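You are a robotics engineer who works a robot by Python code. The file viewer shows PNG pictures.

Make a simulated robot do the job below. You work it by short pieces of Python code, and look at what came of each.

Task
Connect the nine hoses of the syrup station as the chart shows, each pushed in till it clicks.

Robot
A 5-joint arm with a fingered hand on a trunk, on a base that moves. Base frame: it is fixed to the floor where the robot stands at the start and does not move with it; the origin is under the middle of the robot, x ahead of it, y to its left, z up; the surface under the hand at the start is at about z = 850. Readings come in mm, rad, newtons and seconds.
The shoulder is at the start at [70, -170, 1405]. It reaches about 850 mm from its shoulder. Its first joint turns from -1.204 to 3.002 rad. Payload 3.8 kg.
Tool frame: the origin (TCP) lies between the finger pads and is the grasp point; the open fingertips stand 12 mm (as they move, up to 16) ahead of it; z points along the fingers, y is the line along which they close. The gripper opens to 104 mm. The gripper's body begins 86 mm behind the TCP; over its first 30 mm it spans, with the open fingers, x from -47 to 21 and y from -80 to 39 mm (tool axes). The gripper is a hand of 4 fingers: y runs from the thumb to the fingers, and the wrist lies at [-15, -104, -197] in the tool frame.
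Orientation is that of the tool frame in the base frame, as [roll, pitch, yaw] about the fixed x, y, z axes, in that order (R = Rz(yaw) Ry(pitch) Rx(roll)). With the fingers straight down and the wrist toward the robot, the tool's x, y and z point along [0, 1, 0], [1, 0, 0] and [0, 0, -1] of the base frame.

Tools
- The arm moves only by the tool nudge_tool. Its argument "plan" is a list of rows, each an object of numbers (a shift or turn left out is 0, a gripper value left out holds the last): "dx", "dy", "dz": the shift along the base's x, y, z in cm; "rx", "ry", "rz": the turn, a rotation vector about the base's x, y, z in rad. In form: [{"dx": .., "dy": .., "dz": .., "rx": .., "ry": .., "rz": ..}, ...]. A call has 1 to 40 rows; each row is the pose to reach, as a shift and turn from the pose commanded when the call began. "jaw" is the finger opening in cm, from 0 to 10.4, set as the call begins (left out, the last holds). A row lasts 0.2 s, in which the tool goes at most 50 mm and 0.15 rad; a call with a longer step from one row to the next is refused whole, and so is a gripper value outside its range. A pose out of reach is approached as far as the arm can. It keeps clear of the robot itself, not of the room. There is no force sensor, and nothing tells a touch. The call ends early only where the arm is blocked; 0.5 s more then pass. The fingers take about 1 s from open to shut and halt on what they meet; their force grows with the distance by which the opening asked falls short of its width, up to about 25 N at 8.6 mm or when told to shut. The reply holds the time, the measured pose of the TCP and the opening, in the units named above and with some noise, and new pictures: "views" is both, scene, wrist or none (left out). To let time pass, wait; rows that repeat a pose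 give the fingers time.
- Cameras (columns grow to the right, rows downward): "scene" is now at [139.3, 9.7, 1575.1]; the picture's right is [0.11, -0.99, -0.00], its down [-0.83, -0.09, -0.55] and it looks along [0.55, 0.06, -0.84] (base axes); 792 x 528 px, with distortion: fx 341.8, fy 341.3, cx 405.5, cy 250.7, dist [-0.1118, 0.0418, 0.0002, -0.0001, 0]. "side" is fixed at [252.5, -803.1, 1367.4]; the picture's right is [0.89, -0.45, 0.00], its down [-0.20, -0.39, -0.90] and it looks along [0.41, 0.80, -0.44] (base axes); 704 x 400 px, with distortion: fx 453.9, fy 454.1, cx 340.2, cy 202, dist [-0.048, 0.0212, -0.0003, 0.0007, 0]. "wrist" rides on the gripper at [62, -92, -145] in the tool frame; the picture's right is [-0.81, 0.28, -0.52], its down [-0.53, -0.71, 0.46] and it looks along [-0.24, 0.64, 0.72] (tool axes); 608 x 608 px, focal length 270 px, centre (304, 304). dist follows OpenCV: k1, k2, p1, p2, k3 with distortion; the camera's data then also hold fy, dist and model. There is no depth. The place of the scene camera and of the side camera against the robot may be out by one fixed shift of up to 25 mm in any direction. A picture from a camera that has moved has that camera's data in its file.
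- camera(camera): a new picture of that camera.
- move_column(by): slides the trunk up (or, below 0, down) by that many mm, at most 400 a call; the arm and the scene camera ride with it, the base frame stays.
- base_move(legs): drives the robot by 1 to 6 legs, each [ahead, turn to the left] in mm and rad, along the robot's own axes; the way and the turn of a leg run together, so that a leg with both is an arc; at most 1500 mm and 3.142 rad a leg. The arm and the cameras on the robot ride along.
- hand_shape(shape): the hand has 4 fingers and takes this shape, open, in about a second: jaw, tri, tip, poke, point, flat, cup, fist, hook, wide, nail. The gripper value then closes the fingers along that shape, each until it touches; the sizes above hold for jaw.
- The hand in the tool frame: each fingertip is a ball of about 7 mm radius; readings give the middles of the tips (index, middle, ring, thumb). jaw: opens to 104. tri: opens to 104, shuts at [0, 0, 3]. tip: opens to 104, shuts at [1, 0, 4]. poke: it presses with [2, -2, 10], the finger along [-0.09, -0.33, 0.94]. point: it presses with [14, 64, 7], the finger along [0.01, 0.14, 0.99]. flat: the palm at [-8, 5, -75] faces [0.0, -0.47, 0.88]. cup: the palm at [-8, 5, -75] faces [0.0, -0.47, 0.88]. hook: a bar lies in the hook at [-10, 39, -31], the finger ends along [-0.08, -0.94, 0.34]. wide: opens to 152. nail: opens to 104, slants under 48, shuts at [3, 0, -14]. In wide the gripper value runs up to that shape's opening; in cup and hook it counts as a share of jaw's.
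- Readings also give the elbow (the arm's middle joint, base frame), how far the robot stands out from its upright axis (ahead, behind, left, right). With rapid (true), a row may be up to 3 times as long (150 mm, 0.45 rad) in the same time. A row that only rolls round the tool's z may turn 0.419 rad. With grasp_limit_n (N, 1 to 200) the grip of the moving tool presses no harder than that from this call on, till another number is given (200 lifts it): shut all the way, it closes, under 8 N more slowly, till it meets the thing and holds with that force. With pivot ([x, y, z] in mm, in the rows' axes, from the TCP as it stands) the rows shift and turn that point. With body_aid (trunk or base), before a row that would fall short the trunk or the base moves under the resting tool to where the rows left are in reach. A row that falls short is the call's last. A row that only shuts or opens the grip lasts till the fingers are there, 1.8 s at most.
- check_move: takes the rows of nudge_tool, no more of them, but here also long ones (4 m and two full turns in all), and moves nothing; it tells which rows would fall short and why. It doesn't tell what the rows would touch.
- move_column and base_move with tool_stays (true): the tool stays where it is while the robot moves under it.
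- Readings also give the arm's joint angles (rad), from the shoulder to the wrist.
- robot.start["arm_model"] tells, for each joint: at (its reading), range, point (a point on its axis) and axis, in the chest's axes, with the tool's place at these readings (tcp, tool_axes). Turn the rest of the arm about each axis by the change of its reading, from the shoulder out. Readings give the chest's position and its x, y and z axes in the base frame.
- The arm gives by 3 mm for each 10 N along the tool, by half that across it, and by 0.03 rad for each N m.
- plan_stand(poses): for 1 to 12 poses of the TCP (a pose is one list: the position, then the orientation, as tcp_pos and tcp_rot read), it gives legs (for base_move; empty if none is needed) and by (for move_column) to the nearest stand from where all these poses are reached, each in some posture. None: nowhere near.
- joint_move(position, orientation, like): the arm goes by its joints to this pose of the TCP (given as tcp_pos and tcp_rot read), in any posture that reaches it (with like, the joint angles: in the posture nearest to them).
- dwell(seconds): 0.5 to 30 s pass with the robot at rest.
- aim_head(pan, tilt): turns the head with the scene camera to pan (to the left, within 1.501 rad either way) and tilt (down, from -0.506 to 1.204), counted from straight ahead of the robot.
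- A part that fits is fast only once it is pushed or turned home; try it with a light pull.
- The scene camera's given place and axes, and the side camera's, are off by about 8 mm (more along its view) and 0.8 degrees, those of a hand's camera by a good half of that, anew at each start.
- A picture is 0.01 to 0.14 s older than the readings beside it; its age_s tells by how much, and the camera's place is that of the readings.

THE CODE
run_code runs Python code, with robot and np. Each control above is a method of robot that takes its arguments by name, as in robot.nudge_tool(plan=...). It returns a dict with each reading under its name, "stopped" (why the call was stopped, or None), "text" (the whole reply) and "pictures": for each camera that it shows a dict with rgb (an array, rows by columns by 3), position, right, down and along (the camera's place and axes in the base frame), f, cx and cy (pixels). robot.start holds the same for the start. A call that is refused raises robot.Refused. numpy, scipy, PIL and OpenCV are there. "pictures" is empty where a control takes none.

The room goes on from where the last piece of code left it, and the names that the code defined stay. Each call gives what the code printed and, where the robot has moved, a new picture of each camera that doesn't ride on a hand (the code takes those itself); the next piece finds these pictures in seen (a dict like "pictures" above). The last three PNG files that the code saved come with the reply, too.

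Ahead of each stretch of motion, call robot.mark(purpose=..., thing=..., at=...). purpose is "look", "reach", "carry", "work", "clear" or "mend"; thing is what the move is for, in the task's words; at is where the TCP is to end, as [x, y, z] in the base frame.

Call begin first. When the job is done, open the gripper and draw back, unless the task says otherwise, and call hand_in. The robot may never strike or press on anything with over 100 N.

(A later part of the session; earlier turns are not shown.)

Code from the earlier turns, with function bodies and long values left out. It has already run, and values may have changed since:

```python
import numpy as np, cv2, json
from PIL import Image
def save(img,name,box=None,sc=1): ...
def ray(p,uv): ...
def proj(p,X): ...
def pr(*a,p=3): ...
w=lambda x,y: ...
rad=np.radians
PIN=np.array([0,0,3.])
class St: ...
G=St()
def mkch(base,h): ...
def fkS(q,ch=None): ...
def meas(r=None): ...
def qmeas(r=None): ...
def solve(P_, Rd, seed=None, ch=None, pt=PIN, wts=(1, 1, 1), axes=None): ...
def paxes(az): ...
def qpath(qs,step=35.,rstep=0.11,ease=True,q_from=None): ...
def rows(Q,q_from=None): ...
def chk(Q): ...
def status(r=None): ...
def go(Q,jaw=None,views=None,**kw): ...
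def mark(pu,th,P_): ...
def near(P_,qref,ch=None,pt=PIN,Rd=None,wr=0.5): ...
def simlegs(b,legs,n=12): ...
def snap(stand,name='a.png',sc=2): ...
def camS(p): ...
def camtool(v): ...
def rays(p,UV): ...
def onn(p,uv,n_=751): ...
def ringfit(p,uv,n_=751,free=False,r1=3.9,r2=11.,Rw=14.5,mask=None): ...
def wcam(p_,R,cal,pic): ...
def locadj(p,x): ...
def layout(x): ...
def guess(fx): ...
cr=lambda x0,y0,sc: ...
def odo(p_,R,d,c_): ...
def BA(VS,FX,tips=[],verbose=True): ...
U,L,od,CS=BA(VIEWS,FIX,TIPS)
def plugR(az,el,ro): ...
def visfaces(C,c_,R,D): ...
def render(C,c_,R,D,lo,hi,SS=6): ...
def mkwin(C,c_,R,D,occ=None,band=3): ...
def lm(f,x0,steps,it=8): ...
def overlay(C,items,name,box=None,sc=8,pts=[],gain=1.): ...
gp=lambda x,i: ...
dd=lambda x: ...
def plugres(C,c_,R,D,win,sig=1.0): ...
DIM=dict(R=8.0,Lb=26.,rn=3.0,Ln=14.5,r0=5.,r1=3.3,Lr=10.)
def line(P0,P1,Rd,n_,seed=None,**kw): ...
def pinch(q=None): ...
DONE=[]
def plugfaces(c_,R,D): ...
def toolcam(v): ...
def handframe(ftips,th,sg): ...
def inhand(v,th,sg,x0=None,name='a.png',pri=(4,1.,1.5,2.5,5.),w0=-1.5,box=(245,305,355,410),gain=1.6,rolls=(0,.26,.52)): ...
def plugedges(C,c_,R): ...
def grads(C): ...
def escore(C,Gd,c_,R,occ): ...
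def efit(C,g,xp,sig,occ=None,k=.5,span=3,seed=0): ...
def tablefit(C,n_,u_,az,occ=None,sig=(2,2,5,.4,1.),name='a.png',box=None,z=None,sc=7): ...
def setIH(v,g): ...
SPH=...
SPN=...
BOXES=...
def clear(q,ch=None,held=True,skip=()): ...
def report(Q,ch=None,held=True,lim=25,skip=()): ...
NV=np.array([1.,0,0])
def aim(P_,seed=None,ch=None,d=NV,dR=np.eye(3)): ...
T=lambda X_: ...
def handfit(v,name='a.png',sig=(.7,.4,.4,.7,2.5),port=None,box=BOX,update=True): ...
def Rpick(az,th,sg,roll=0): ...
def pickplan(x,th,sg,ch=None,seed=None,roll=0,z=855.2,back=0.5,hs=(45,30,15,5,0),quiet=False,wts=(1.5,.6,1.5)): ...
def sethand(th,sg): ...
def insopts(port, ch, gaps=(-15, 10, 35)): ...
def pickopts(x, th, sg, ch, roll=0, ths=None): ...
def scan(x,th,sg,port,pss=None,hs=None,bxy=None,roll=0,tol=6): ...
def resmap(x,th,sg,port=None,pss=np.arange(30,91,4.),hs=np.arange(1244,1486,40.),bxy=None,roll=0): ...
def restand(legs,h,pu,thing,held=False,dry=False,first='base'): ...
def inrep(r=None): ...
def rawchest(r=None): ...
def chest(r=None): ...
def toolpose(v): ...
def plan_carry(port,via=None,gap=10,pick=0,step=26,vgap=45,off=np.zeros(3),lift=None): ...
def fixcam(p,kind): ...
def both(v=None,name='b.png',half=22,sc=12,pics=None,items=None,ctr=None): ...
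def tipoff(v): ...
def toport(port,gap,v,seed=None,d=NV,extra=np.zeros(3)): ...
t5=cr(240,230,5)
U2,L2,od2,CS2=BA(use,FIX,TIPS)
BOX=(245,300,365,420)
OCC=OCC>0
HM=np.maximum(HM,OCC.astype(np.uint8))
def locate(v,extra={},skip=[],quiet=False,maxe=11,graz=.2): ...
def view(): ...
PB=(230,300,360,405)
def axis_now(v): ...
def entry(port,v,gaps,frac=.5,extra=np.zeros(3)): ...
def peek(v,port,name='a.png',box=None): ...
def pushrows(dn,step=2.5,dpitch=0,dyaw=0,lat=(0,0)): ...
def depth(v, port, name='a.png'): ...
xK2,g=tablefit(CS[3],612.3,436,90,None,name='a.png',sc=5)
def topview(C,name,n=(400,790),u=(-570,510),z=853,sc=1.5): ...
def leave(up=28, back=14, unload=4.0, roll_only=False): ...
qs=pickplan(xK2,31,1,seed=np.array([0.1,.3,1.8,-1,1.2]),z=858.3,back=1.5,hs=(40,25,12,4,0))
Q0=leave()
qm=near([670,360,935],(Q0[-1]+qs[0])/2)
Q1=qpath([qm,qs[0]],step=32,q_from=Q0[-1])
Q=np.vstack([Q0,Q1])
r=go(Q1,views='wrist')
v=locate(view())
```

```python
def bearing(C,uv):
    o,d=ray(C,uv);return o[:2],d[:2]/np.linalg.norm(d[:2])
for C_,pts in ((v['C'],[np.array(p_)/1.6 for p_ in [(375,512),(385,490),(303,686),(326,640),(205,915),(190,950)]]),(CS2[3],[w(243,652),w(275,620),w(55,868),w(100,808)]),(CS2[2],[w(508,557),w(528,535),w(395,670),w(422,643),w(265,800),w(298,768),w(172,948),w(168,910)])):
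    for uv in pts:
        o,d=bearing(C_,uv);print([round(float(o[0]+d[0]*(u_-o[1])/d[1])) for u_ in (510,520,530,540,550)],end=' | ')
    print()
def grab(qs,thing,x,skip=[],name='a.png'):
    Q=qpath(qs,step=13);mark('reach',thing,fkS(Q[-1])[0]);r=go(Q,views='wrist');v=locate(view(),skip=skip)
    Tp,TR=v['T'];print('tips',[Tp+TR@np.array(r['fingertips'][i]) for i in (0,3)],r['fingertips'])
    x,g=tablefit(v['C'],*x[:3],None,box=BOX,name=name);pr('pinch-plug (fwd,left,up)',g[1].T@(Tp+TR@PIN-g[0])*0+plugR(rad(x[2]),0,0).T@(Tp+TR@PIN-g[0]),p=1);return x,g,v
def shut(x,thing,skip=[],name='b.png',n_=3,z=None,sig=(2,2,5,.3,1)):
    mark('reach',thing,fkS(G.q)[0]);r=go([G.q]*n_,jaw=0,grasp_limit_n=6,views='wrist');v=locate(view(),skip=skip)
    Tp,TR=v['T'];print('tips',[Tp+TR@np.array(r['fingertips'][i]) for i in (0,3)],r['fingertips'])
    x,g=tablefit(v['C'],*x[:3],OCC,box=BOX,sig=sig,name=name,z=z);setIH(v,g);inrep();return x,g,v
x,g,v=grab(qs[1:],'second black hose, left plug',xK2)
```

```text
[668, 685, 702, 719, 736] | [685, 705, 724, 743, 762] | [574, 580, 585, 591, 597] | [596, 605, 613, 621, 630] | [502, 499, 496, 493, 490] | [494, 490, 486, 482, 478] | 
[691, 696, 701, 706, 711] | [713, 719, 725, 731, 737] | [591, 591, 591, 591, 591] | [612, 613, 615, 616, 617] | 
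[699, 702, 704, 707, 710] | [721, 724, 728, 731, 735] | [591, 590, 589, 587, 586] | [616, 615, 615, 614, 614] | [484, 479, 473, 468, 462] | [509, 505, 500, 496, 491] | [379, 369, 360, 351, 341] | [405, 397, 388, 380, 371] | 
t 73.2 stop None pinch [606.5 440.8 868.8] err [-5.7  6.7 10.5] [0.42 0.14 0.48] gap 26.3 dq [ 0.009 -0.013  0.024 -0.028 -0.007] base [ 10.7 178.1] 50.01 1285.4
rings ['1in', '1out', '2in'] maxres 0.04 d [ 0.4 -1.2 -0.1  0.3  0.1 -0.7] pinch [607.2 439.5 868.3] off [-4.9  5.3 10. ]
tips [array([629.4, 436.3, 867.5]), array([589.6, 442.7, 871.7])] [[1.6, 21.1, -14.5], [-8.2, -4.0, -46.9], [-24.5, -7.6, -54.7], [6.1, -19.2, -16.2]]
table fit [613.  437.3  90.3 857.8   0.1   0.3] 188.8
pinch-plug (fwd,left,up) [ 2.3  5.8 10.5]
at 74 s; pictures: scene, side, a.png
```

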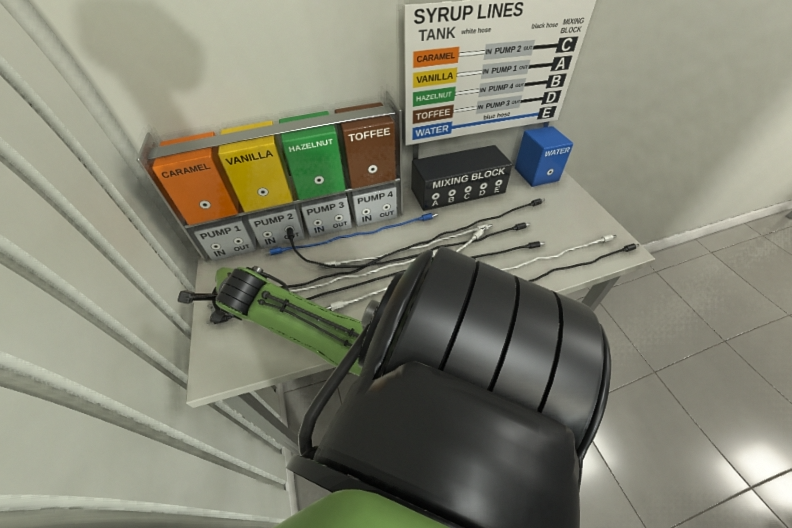

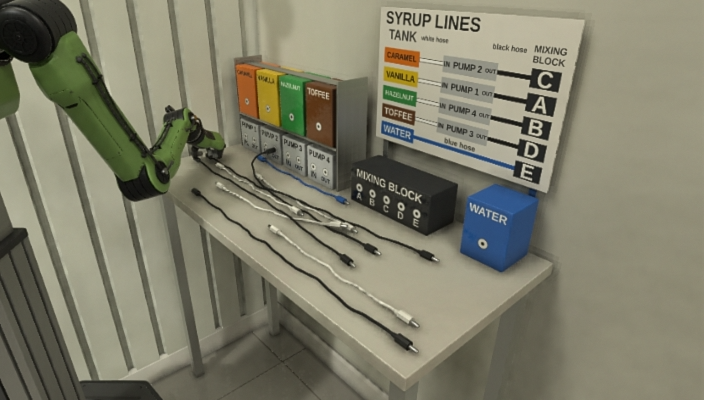

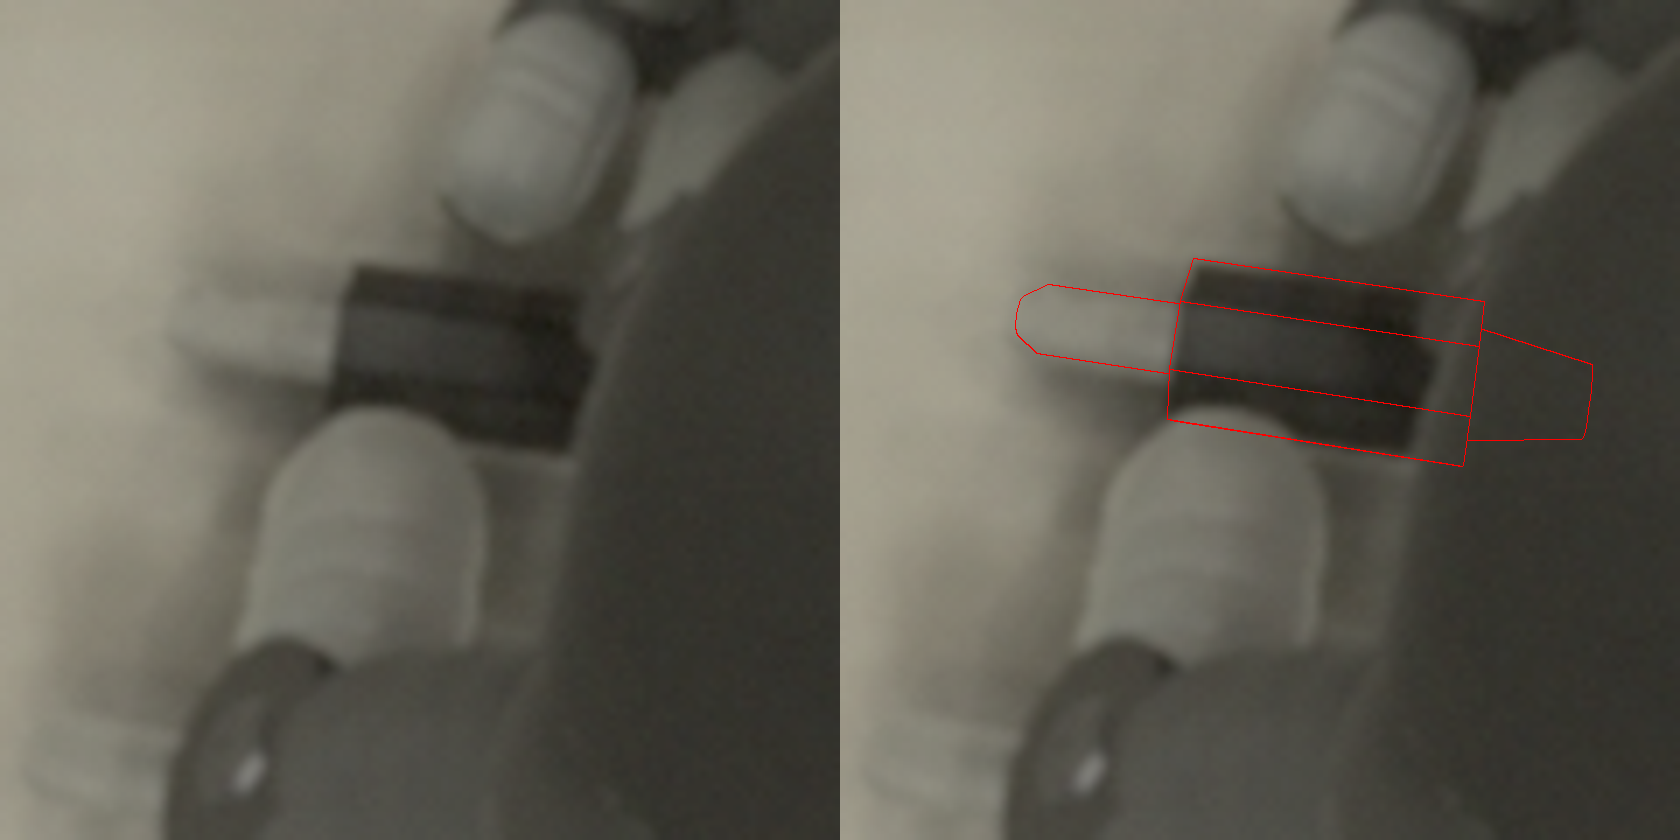

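```python
BOXES['left']=((-2000,526,0),(2000,700,2500))
Ct=toolcam(v)
def onsph(uv,c_,r_):
    o,d=ray(Ct,uv);b_=(np.array(c_)-o)@d;h2=r_*r_-(np.linalg.norm(np.array(c_)-o)**2-b_*b_)
    return [o+d*(b_+s_*np.sqrt(max(h2,0))) for s_ in(-1,1)],h2
for r_ in (16,18): print('idip',onsph(t5(440,368),(2.9,17.5,-15),r_))
for r_ in (22,25): print('thumb ip',onsph(t5(265,945),(2.3,-21.1,-16.6),r_))
Rd=Rpick(90,31,1);A=paxes(rad(90))
def way(pts,Rd,A,seed=None,wts=(1.5,.6,.6),ch=None):
    q=G.q if seed is None else seed;out=[]
    for P_ in pts:
        q,e,d=solve(np.array(P_,float),Rd,q,ch,axes=A,wts=wts);out.append(q);pr(P_,e.round(1),p=1)
    return out
w1=way([(611,434,877),(590,433,880),(571,432,874),(569,432,862),(550,431,861.5),(530,429,861.5),(510,426,861.5)],Rd,A)
w2=way([(516,427,872),(535,430,884),(590,434,886),(611,435,878),(612.6,435.5,868),(612.8,435.5,858.3)],Rd,A,w1[-1],wts=(1.5,.6,1.5))
Q1=qpath(w1,step=11);report(Q1,held=False);print(chk(Q1))
```

```text
idip ([array([  7.2,  24.1, -28.9]), array([  3.2,  32.5, -20.5])], np.float64(39.13989665108602))
idip ([array([  8.5,  21.4, -31.7]), array([  1.9,  35.3, -17.8])], np.float64(107.13989665108602))
thumb ip ([array([  2.9, -42.9, -19.5]), array([ -4.8, -37.2,  -3.4])], np.float64(88.15064521380191))
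thumb ip ([array([  5.2, -44.7, -24.4]), array([ -7.2, -35.4,   1.6])], np.float64(229.1506452138019))
(611, 434, 877) [0.2 0.7 1.5]
(590, 433, 880) [0.4 1.3 2.7]
(571, 432, 874) [0.6 2.  4.1]
(569, 432, 862) [0.7 2.2 4.6]
(550, 431, 861.5) [0.9 2.8 5.9]
(530, 429, 861.5) [1.  3.4 7.2]
(510, 426, 861.5) [1.2 4.  8.5]
(516, 427, 872) [3.4 8.7 3.5]
(535, 430, 884) [2.7 7.2 2.8]
(590, 434, 886) [1.  3.1 1.1]
(611, 435, 878) [0.6 1.8 0.6]
(612.6, 435.5, 868) [0.7 2.1 0.7]
(612.8, 435.5, 858.3) [0.8 2.4 0.8]
clear table/rpip:-2@8 table/rdip:0@8 table/itip:3@8 table/ttip:4@8 table/mpip:5@8 table/mdip:5@8 table/tip2:11@8 table/idip:13@8 table/imid:25@8 | margin 0.58
every row is in reach
at 74 s; pictures: scene, side
```

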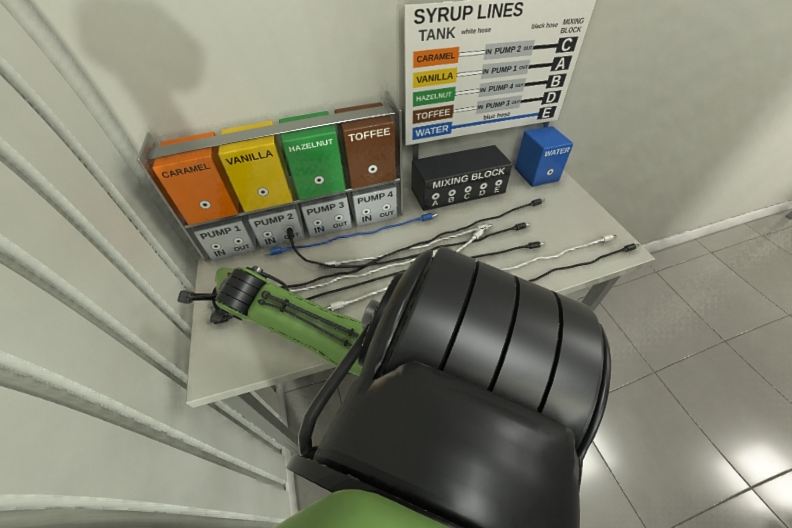

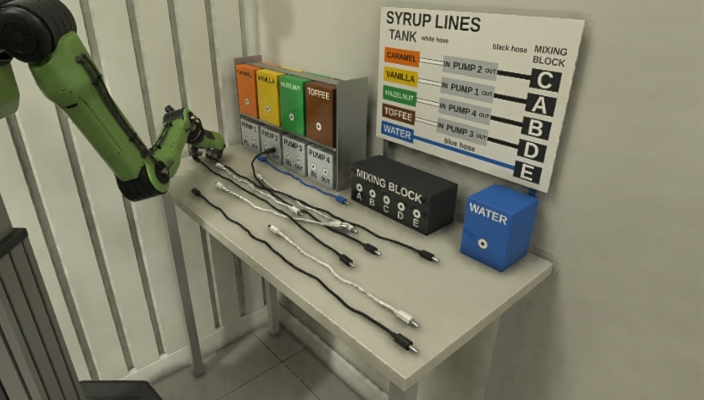

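```python
for nm,val in dict(itip=(3.5,12,-14,7.0),idip=(3.2,27,-20,7.5),imid=(5,36,-32,8),ipip=(7,44,-46,9),ttip=(2,-14,-15,7.7),tip2=(2.5,-36,-18,9),tmid=(0,-44,-55,13),rpip=(-30,31,-37,8),rdip=(-28,8,-38,8),mpip=(-11,33,-33,8),mdip=(-10,10,-32,8)).items(): SPH[SPN.index(nm)]=val
wa=way([(614,432,880),(625,428,897)],Rd,A,wts=(2,.6,1))
wb=way([(640,425,896),(643.5,425,888),(643.5,425,877.8),(630,425,877.6),(610,424,877.6),(590,422,877.6)],Rd,A,wa[-1],wts=(3,.6,1))
wc=way([(600,428,882),(612.8,435.5,881),(612.8,435.5,878)],Rd,A,wb[-1],wts=(2,.6,1.5))
mark('mend','plug beside the second black hose',fkS(wb[-1])[0])
go(qpath(wa,step=14));Q=qpath(wb,step=10);Q=np.vstack([Q[:1],Q]);r=go(Q,jaw=9,views='wrist');print(r['fingertips'])
v=locate(view());save(v['p']['rgb'],'a.png',(100,200,500,600),2.5)
```

```text
(614, 432, 880) [0.2 1.  0.8]
(625, 428, 897) [-0.1 -0.5 -0.3]
(640, 425, 896) [-0.1 -1.7 -1.1]
(643.5, 425, 888) [-0.1 -1.7 -1.1]
(643.5, 425, 877.8) [-0.1 -1.3 -0.9]
(630, 425, 877.6) [-0.  -0.4 -0.3]
(610, 424, 877.6) [0.1 0.9 0.6]
(590, 422, 877.6) [0.2 2.1 1.6]
(600, 428, 882) [0.4 2.2 0.8]
(612.8, 435.5, 881) [0.3 1.9 0.6]
(612.8, 435.5, 878) [0.4 2.  0.7]
t 75.3 stop None pinch [623.1 429.8 897.4] err [-1.9  1.8  0.4] [-0.13 -0.14  0.26] gap 27.8 dq [-0.    -0.002  0.007 -0.004 -0.004] base [ 10.7 178.1] 50.01 1285.4
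t 78.3 stop None pinch [587.9 422.  877.8] err [-2.2 -0.   0.1] [-0.35  0.2   0.26] gap 93.6 dq [ 0.    -0.002  0.007 -0.01  -0.007] base [ 10.7 178.1] 50.01 1285.4
[[-0.6, 51.1, 5.6], [-8.2, -4.0, -46.9], [-24.5, -7.6, -54.7], [0.3, -52.2, 2.7]]
rings ['1in', '1out', '2in'] maxres 0.05 d [ 0.7 -0.4 -0.3  0.3  0.3 -0.3] pinch [589.3 421.9 877.5] off [-0.7 -0.1 -0.1]
at 78 s; pictures: scene, side, a.png
```

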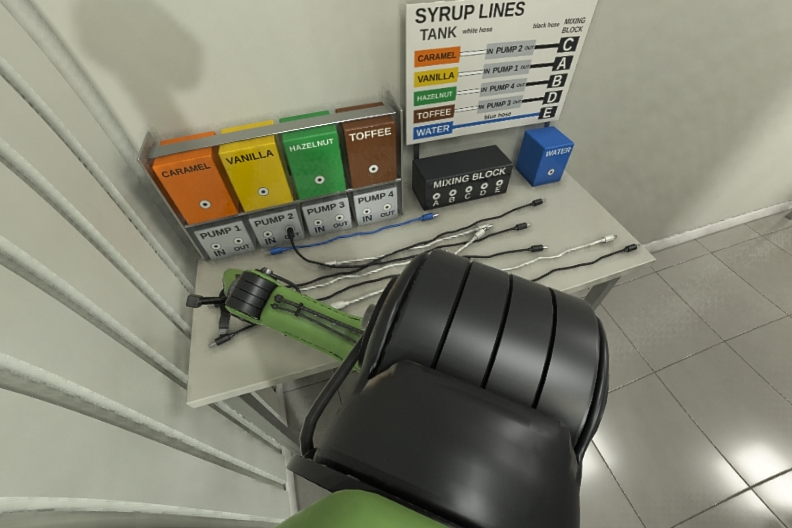

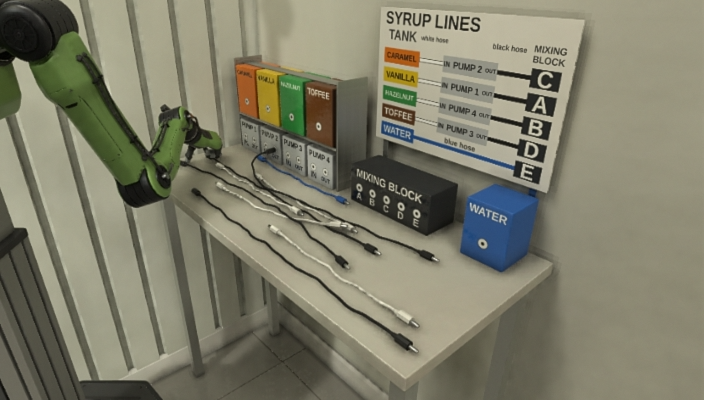

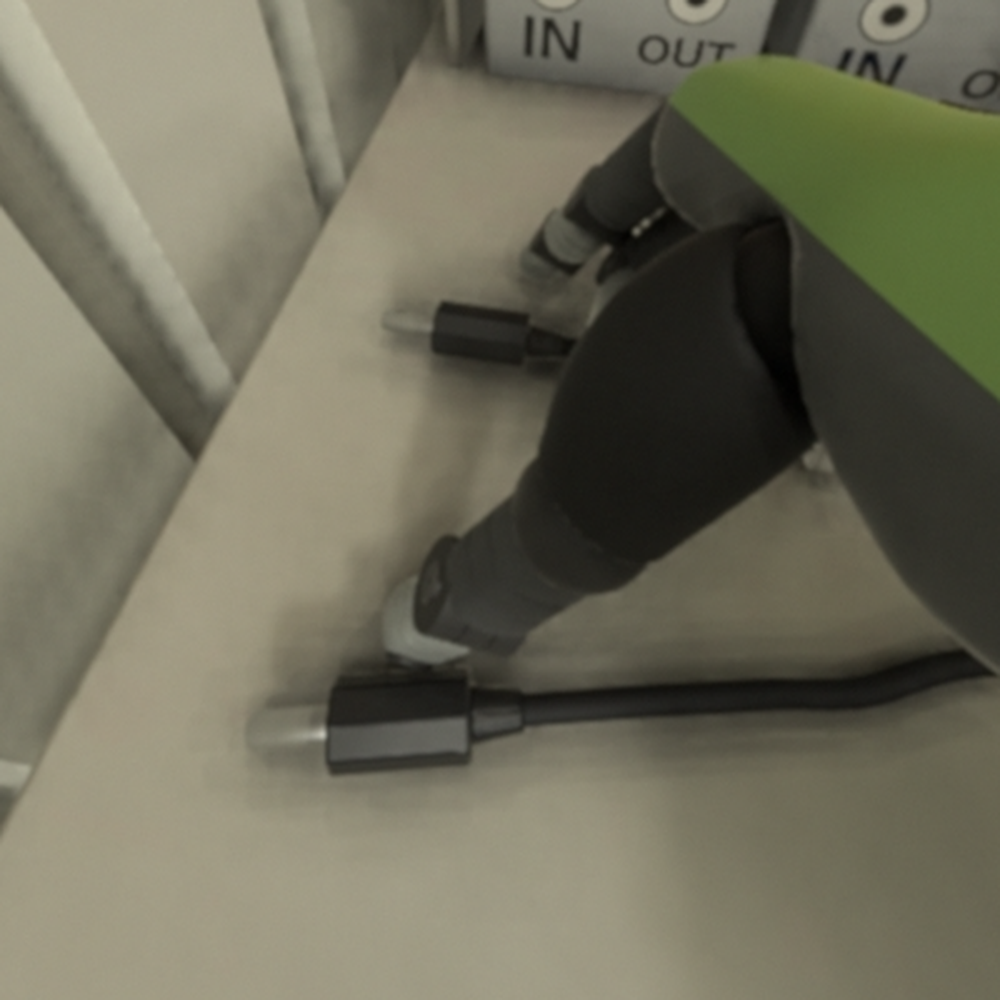

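```python
xK2,g=tablefit(v['C'],612.8,437,90,HM>0,name=None)
qs=pickplan(xK2,31,1,z=858.3,back=1.0,hs=(23,12,4,0))
Q=qpath([wc[0],qs[0]],step=8);mark('reach','second black hose, left plug',fkS(qs[-1])[0]);go(np.vstack([Q,Q[-1:]]),jaw=2.5)
x,g,v=grab(qs[1:],'second black hose, left plug',xK2)
```

```text
table fit [612.9 437.3  90.8 858.    0.6   0.1] 207.7
pick q [ 0.16  0.31  1.63 -1.01  1.24] err roll,pitch,yaw [0.6 1.8 0.6] 0.05
t 80.2 stop None pinch [611.3 436.4 881.3] err [-1.6  0.1  0. ] [ 0.16 -0.1   0.17] gap 25.1 dq [-0.004 -0.001  0.007 -0.002 -0.001] base [ 10.7 178.1] 50.01 1285.4
t 81.1 stop None pinch [612.1 435.4 861.4] err [-0.8 -1.   3. ] [-0.34 -0.08  0.36] gap 25.9 dq [ 0.002 -0.001  0.008 -0.012 -0.009] base [ 10.7 178.1] 50.01 1285.4
rings ['1in', '1out', '2in'] maxres 0.03 d [ 0.3  0.1 -0.9  0.4  0.6  0.2] pinch [612.9 436.2 860.3] off [-0.1 -0.1  2. ]
tips [array([634.5, 433.4, 860.7]), array([594.3, 436.2, 861. ])] [[2.4, 20.5, -15.2], [-9.1, -4.1, -47.9], [-24.1, -6.5, -54.9], [2.0, -19.8, -15.7]]
table fit [613.7 436.1  83.7 858.   -0.1   0.3] 288.6
pinch-plug (fwd,left,up) [0.1 0.9 2.3]
at 81 s; pictures: scene, side, a.png
```

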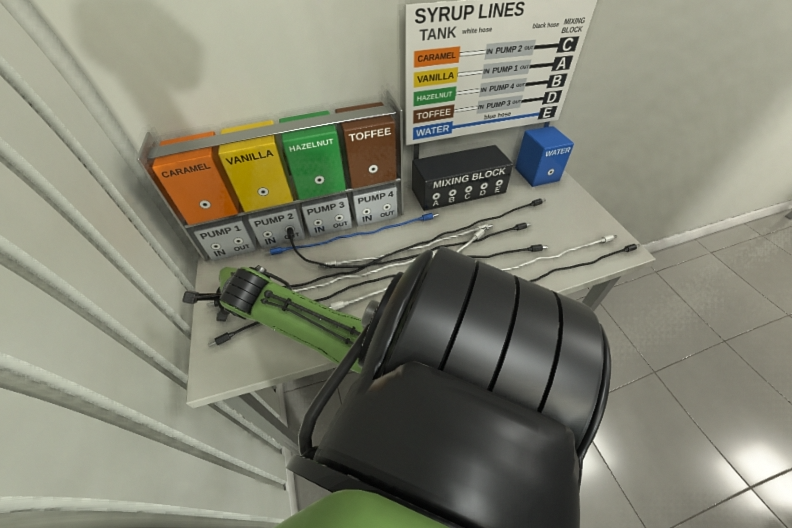

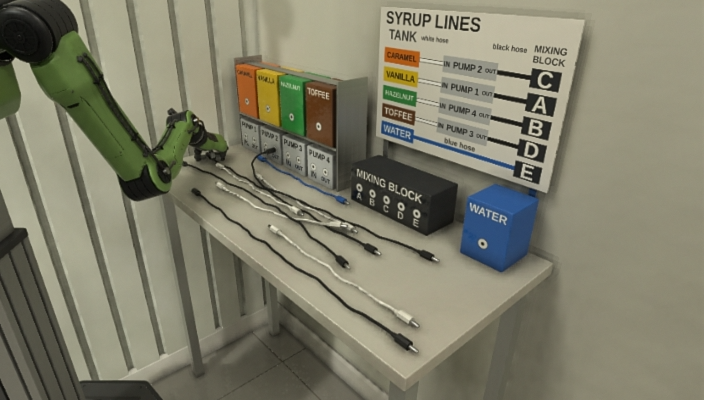

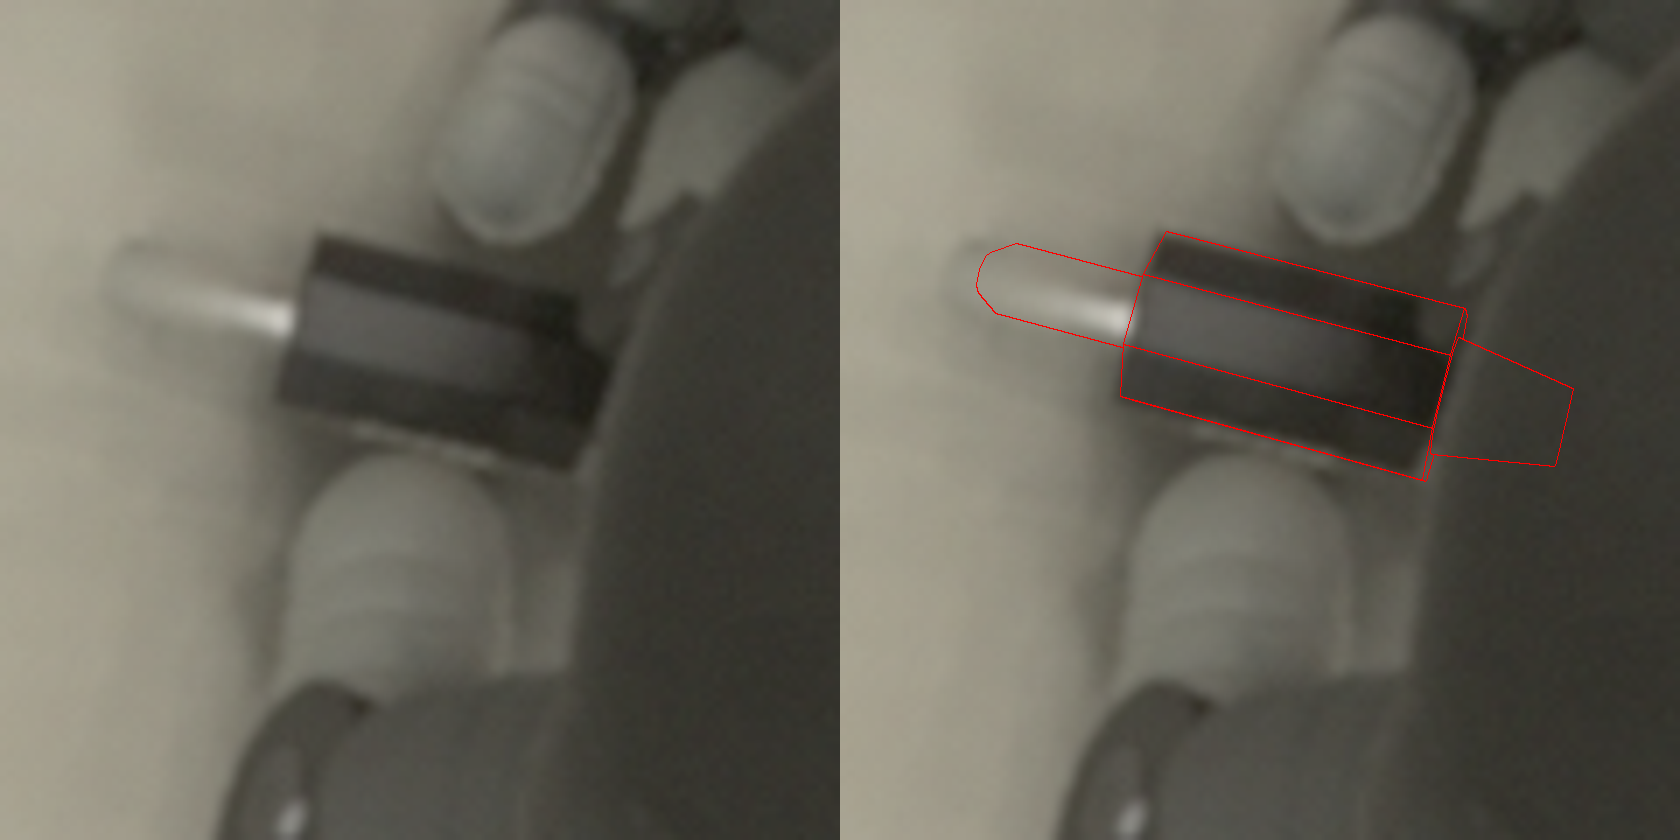

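```python
x,g,v=shut(xK2,'second black hose, left plug')
Rd2=Rpick(78,31,1)
w1=way([(614,434,868),(632,400,876)],Rpick(86,31,1),paxes(rad(86)),wts=(1,1,.6))+way([(655,352,874),(661,332,866),(661.5,329,859.5)],Rd2,paxes(rad(78)),wts=(2,1,.5))
Q=qpath(w1,step=18);report(Q)
mark('carry','second black hose, out of the way',fkS(Q[-1])[0]);r=go(Q,jaw=0,grasp_limit_n=12,views='wrist');print(r['fingertips'])
v=locate(view());handfit(v,sig=(1.,.6,.6,3.5,3),box=PB);inrep();save(v['p']['rgb'],'c.png',None,1.6)
```

```text
t 82.8 stop None pinch [613.1 436.6 859.1] err [0.1 0.2 0.7] [-0.4  -0.08  0.3 ] gap 10.2 dq [-0.    -0.001  0.004 -0.01  -0.009] base [ 10.7 178.1] 50.01 1285.4
rings ['1in', '1out', '2in'] maxres 0.02 d [ 0.2 -0.1 -0.5 -0.5  0.4  0.4] pinch [613.  436.2 858.2] off [-0.  -0.1 -0.1]
tips [array([625.1, 436.2, 857.3]), array([599. , 437.1, 858.1])] [[3.4, 10.8, -13.1], [-9.4, -3.8, -55.5], [-25.8, -7.4, -62.8], [2.7, -15.3, -14.4]]
table fit [613.5 437.1  85.  857.8   0.7   0.2] 256.7
plug centre vs tips (fwd,left,up) [ 0.6 -1.5  0.1] yaw -2.8 theta 31.6 tip dist 26.1
(614, 434, 868) [1.5 0.7 4.3]
(632, 400, 876) [0.2 0.1 0.6]
(655, 352, 874) [0.1 0.1 1.6]
(661, 332, 866) [-0.  -0.  -0.3]
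(661.5, 329, 859.5) [-0.  -0.  -0.2]
clear table/ttip:2@9 table/plug:2@9 table/itip:3@9 table/tip2:3@9 table/rpip:4@9 table/rdip:6@9 table/idip:7@9 table/ntip:8@9 table/mdip:10@9 table/mpip:11@9 table/imid:18@9 2out/rmcp:20@9 | margin 0.71
t 85.6 stop None pinch [659.5 329.5 860.1] err [-2.1  0.5  0.6] [-0.19  0.3  -0.06] gap 9.1 dq [ 0.003 -0.003  0.006 -0.014 -0.004] base [ 10.7 178.1] 50.01 1285.4
[[3.3, 11.3, -13.6], [-8.9, -2.4, -58.2], [-24.9, -3.9, -66.1], [2.4, -13.7, -15.3]]
rings ['1in', '1out', '2in', '3in', '3out'] maxres 0.03 d [ 0.7  0.4 -0.4 -1.3  0.3 -0.2] pinch [661.2 329.9 859.7] off [-0.3  0.9  0.2]
in hand change [ 0.5 -0.8 -0.8  4.3  3.6  0.8] 227 tip moved [0.4 1.4 1. ]
plug centre vs tips (fwd,left,up) [ 1.6 -1.2 -1.2] yaw 0.5 theta 27.8 tip dist 25.1
at 86 s; pictures: scene, side, b.png, a.png, c.png
```

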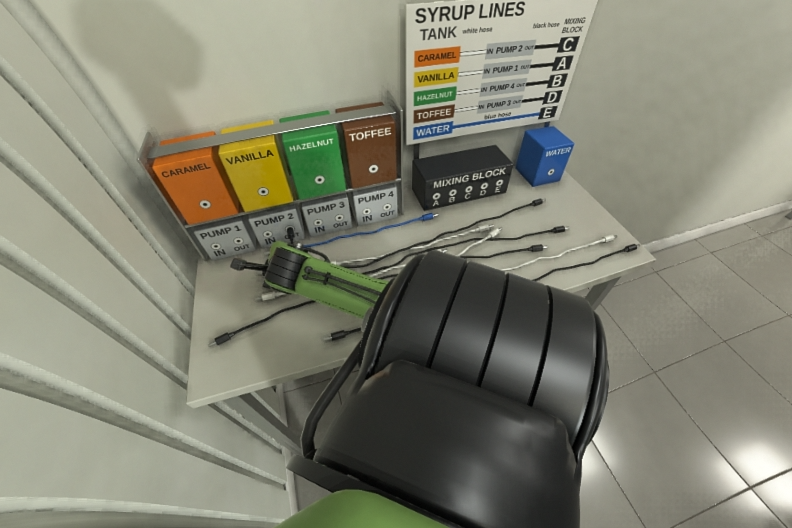

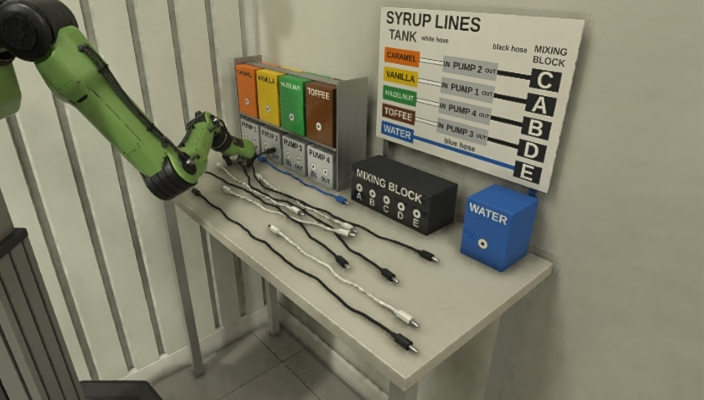

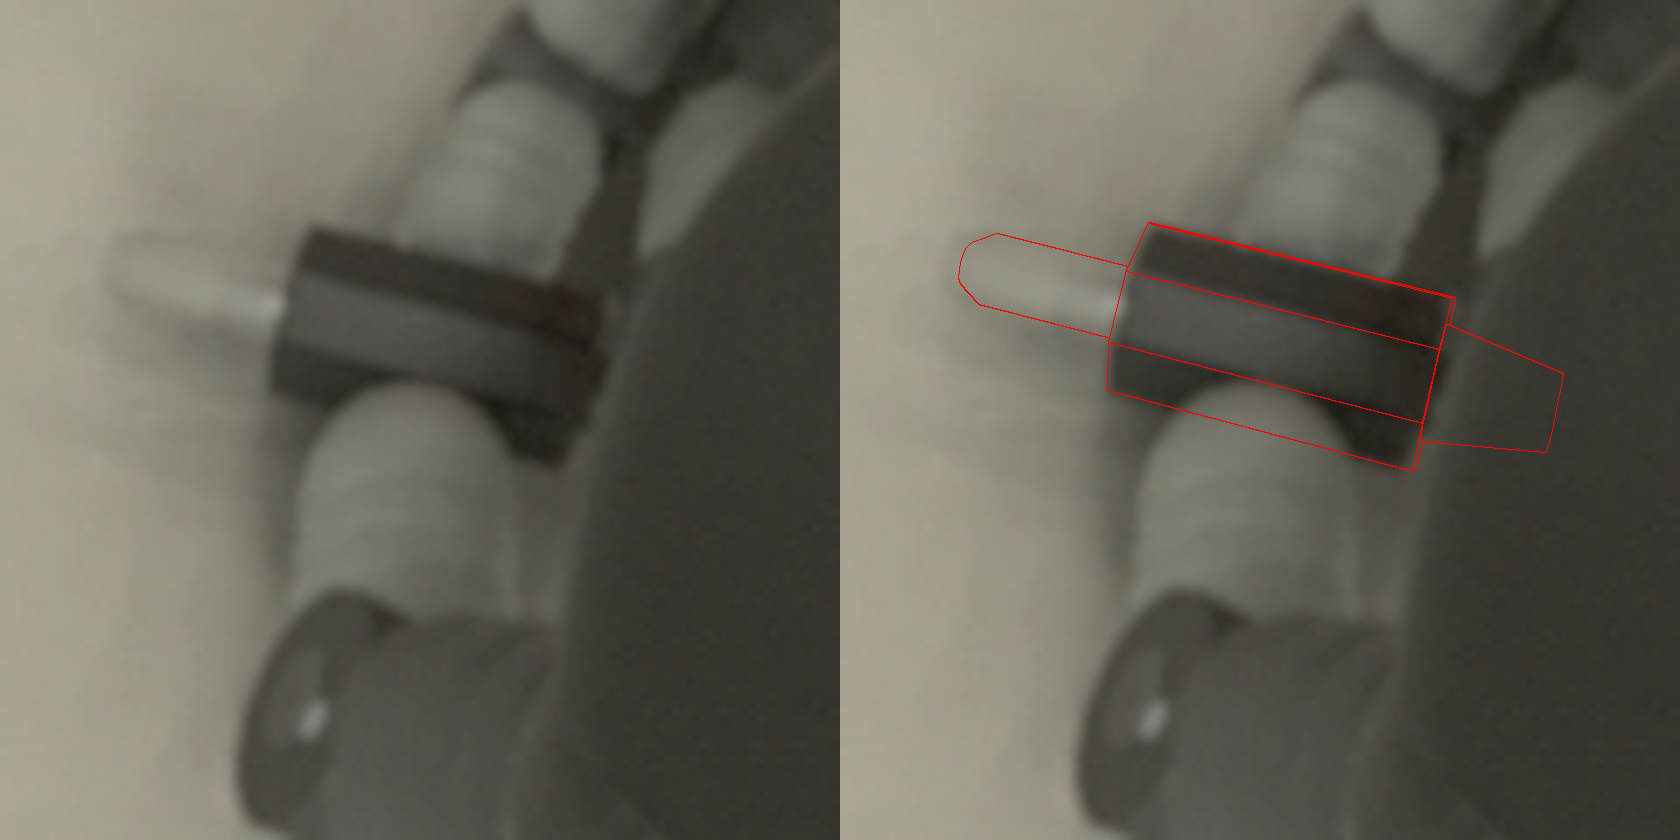

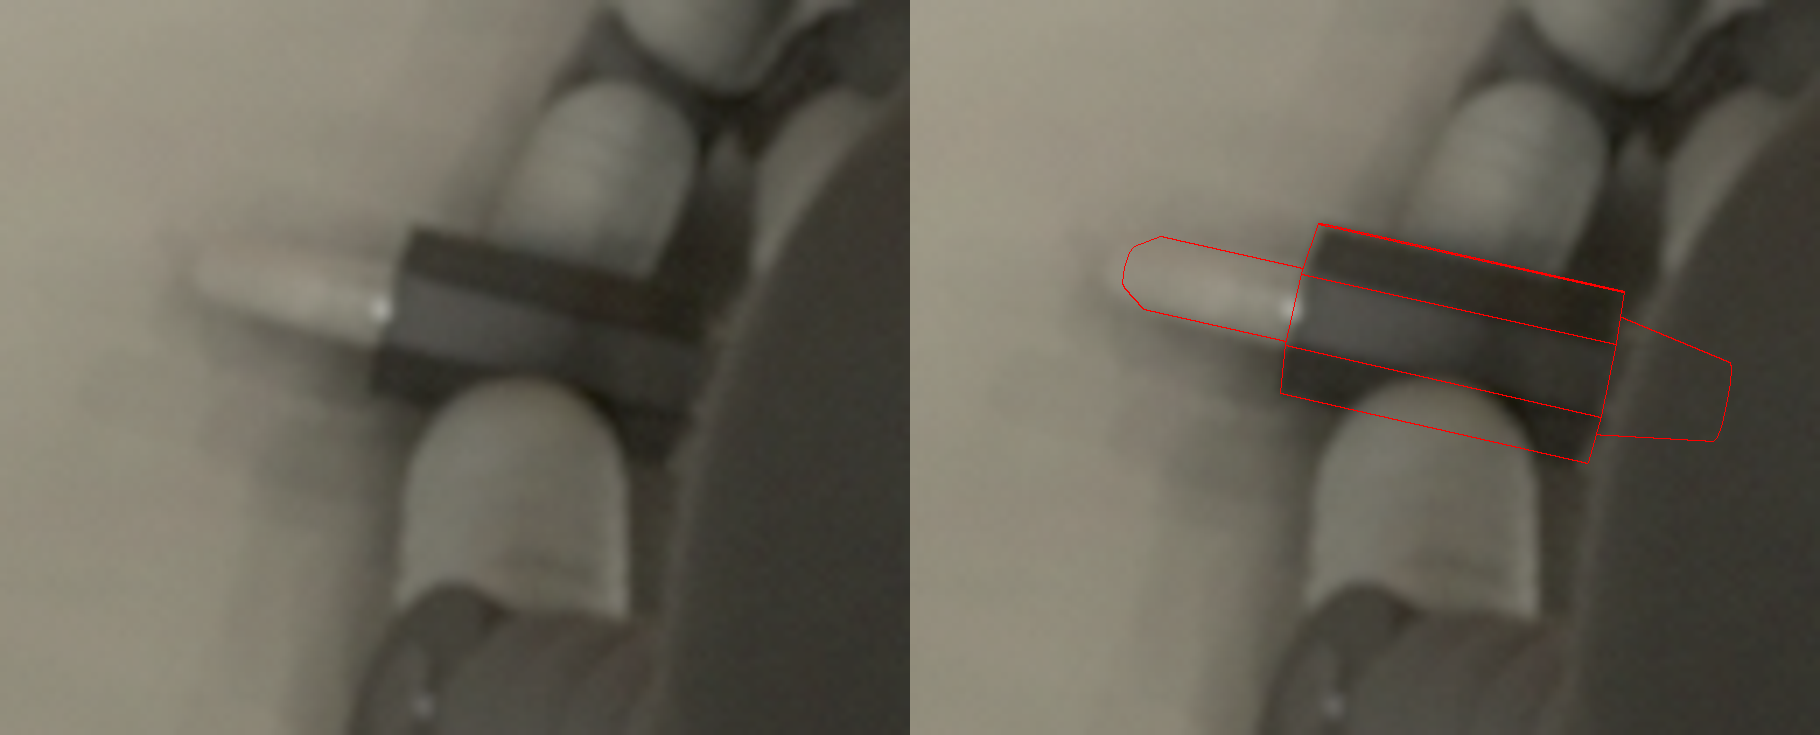

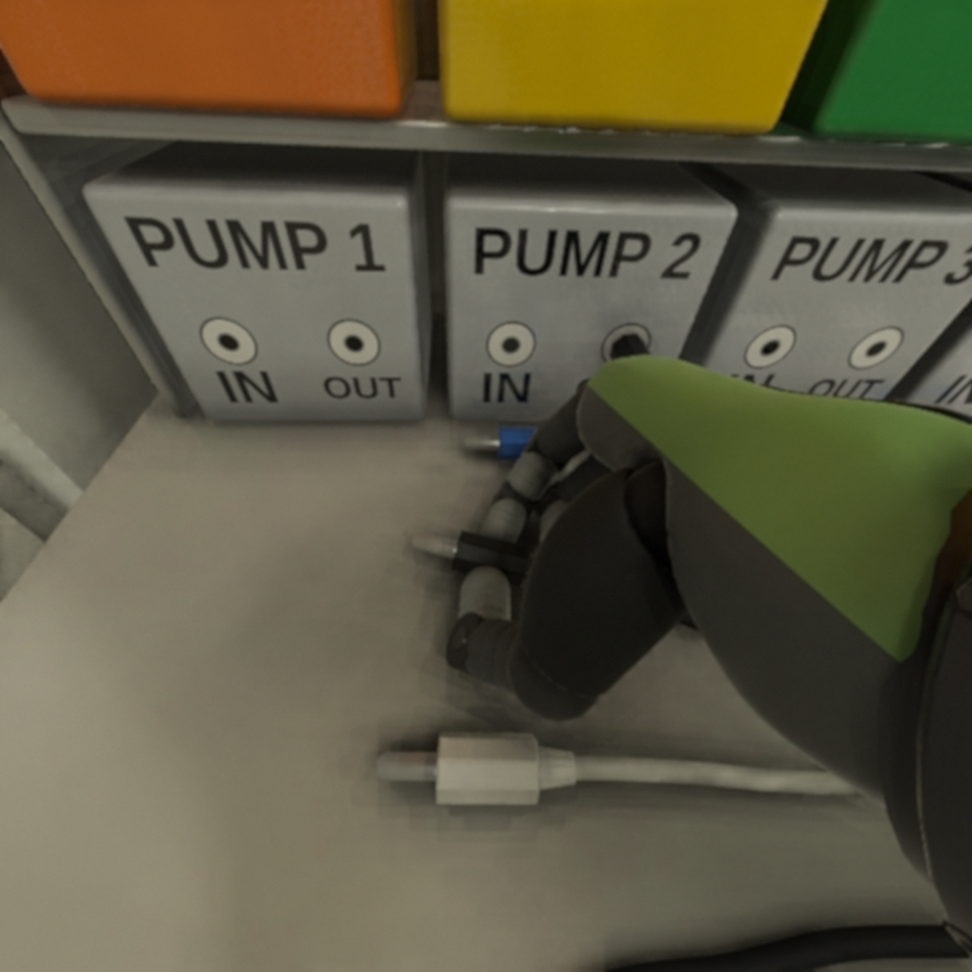

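```python
DIM.update(Ln=15.6)
xW2,g=tablefit(v['C'],597,337,90,HM>0,name='a.png',sc=5)
xK2=np.array([661.5,330.5,78]);hold=(G.c,G.Rp,G.tip,G.ax)
resmap(xW2,31,1,'1in',pss=np.arange(34,71,4.),hs=np.arange(1245,1406,40.))
qs=pickplan(xW2,31,1,z=858.3,back=1.0,hs=(26,12,4,0))
Q0=[G.q]*2+list(qpath([near(pinch()+[0,0,12],G.q,wr=2),near(pinch()+[-12,2,26],G.q,wr=2),qs[0]],step=18));report(Q0,held=False);print(chk(Q0))
```

```text
table fit [596.9 336.3  86.4 858.4   0.4   0.4] 334.8
             34       38       42       46       50       54       58       62       66       70
 1245   2.3/56   0.6/53  -1.1/50  -2.6/46  -3.9/43  -4.7/39  -4.7/34  -3.7/30  -0.9/25     ./.  
 1285   2.9/56   1.8/53   0.7/50  -0.2/47  -0.9/43  -1.2/39  -1.0/35  -0.2/31   1.4/26   3.9/21 
 1325   3.4/56   2.7/53   2.1/51   1.7/47   1.5/44   1.5/40   1.9/36   2.7/32   4.0/27   5.7/23 
 1365   3.8/.    3.5/.    3.3/51   3.2/48   3.3/45   3.7/42   4.2/38   5.1/34   6.2/29   7.6/25 
 1405   4.1/.    4.1/.    4.2/.    4.4/.    4.8/.    5.3/.    6.0/40   6.9/36   8.0/32   9.3/28 
pick q [-0.11  0.51  1.87 -1.05  1.48] err roll,pitch,yaw [-0.5 -0.6 -0.4] 0.04
clear table/ttip:2@1 table/tip2:3@0 table/itip:3@1 table/rpip:4@0 table/rdip:6@1 table/idip:7@0 table/mdip:10@0 table/mpip:11@1 table/imid:18@0 2out/rpip:19@3 2out/rmcp:20@1 2out/ipip:22@2 | margin 0.57
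every row is in reach
at 86 s; pictures: scene, side, a.png
```

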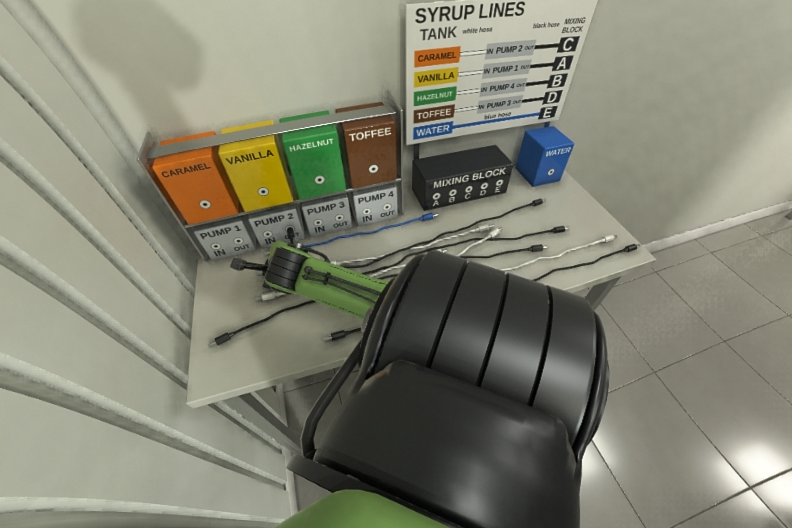

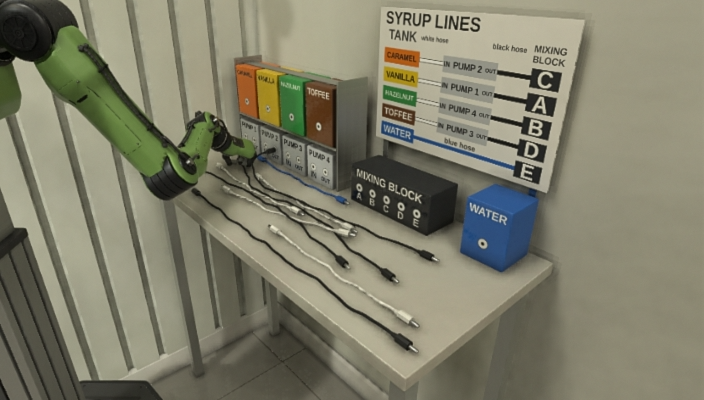

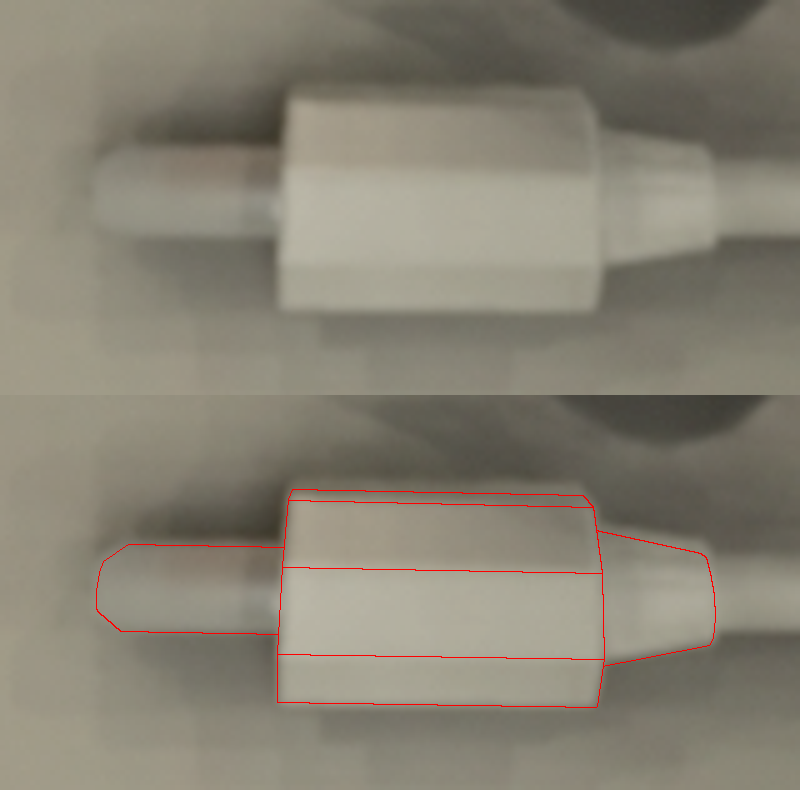

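```python
import time
np.set_printoptions(precision=2,suppress=True,linewidth=160)
print(seen.keys())
a=topview(fixcam(seen['scene'],'S'),None);b=topview(fixcam(seen['side'],'D'),None);Image.fromarray(np.vstack([a,b])).save('a.png')
Image.fromarray(seen['scene']['rgb']).resize((1584,1056),Image.BICUBIC).save('b.png')
```

```text
dict_keys(['scene', 'side'])
at 86 s; pictures: a.png, b.png
```

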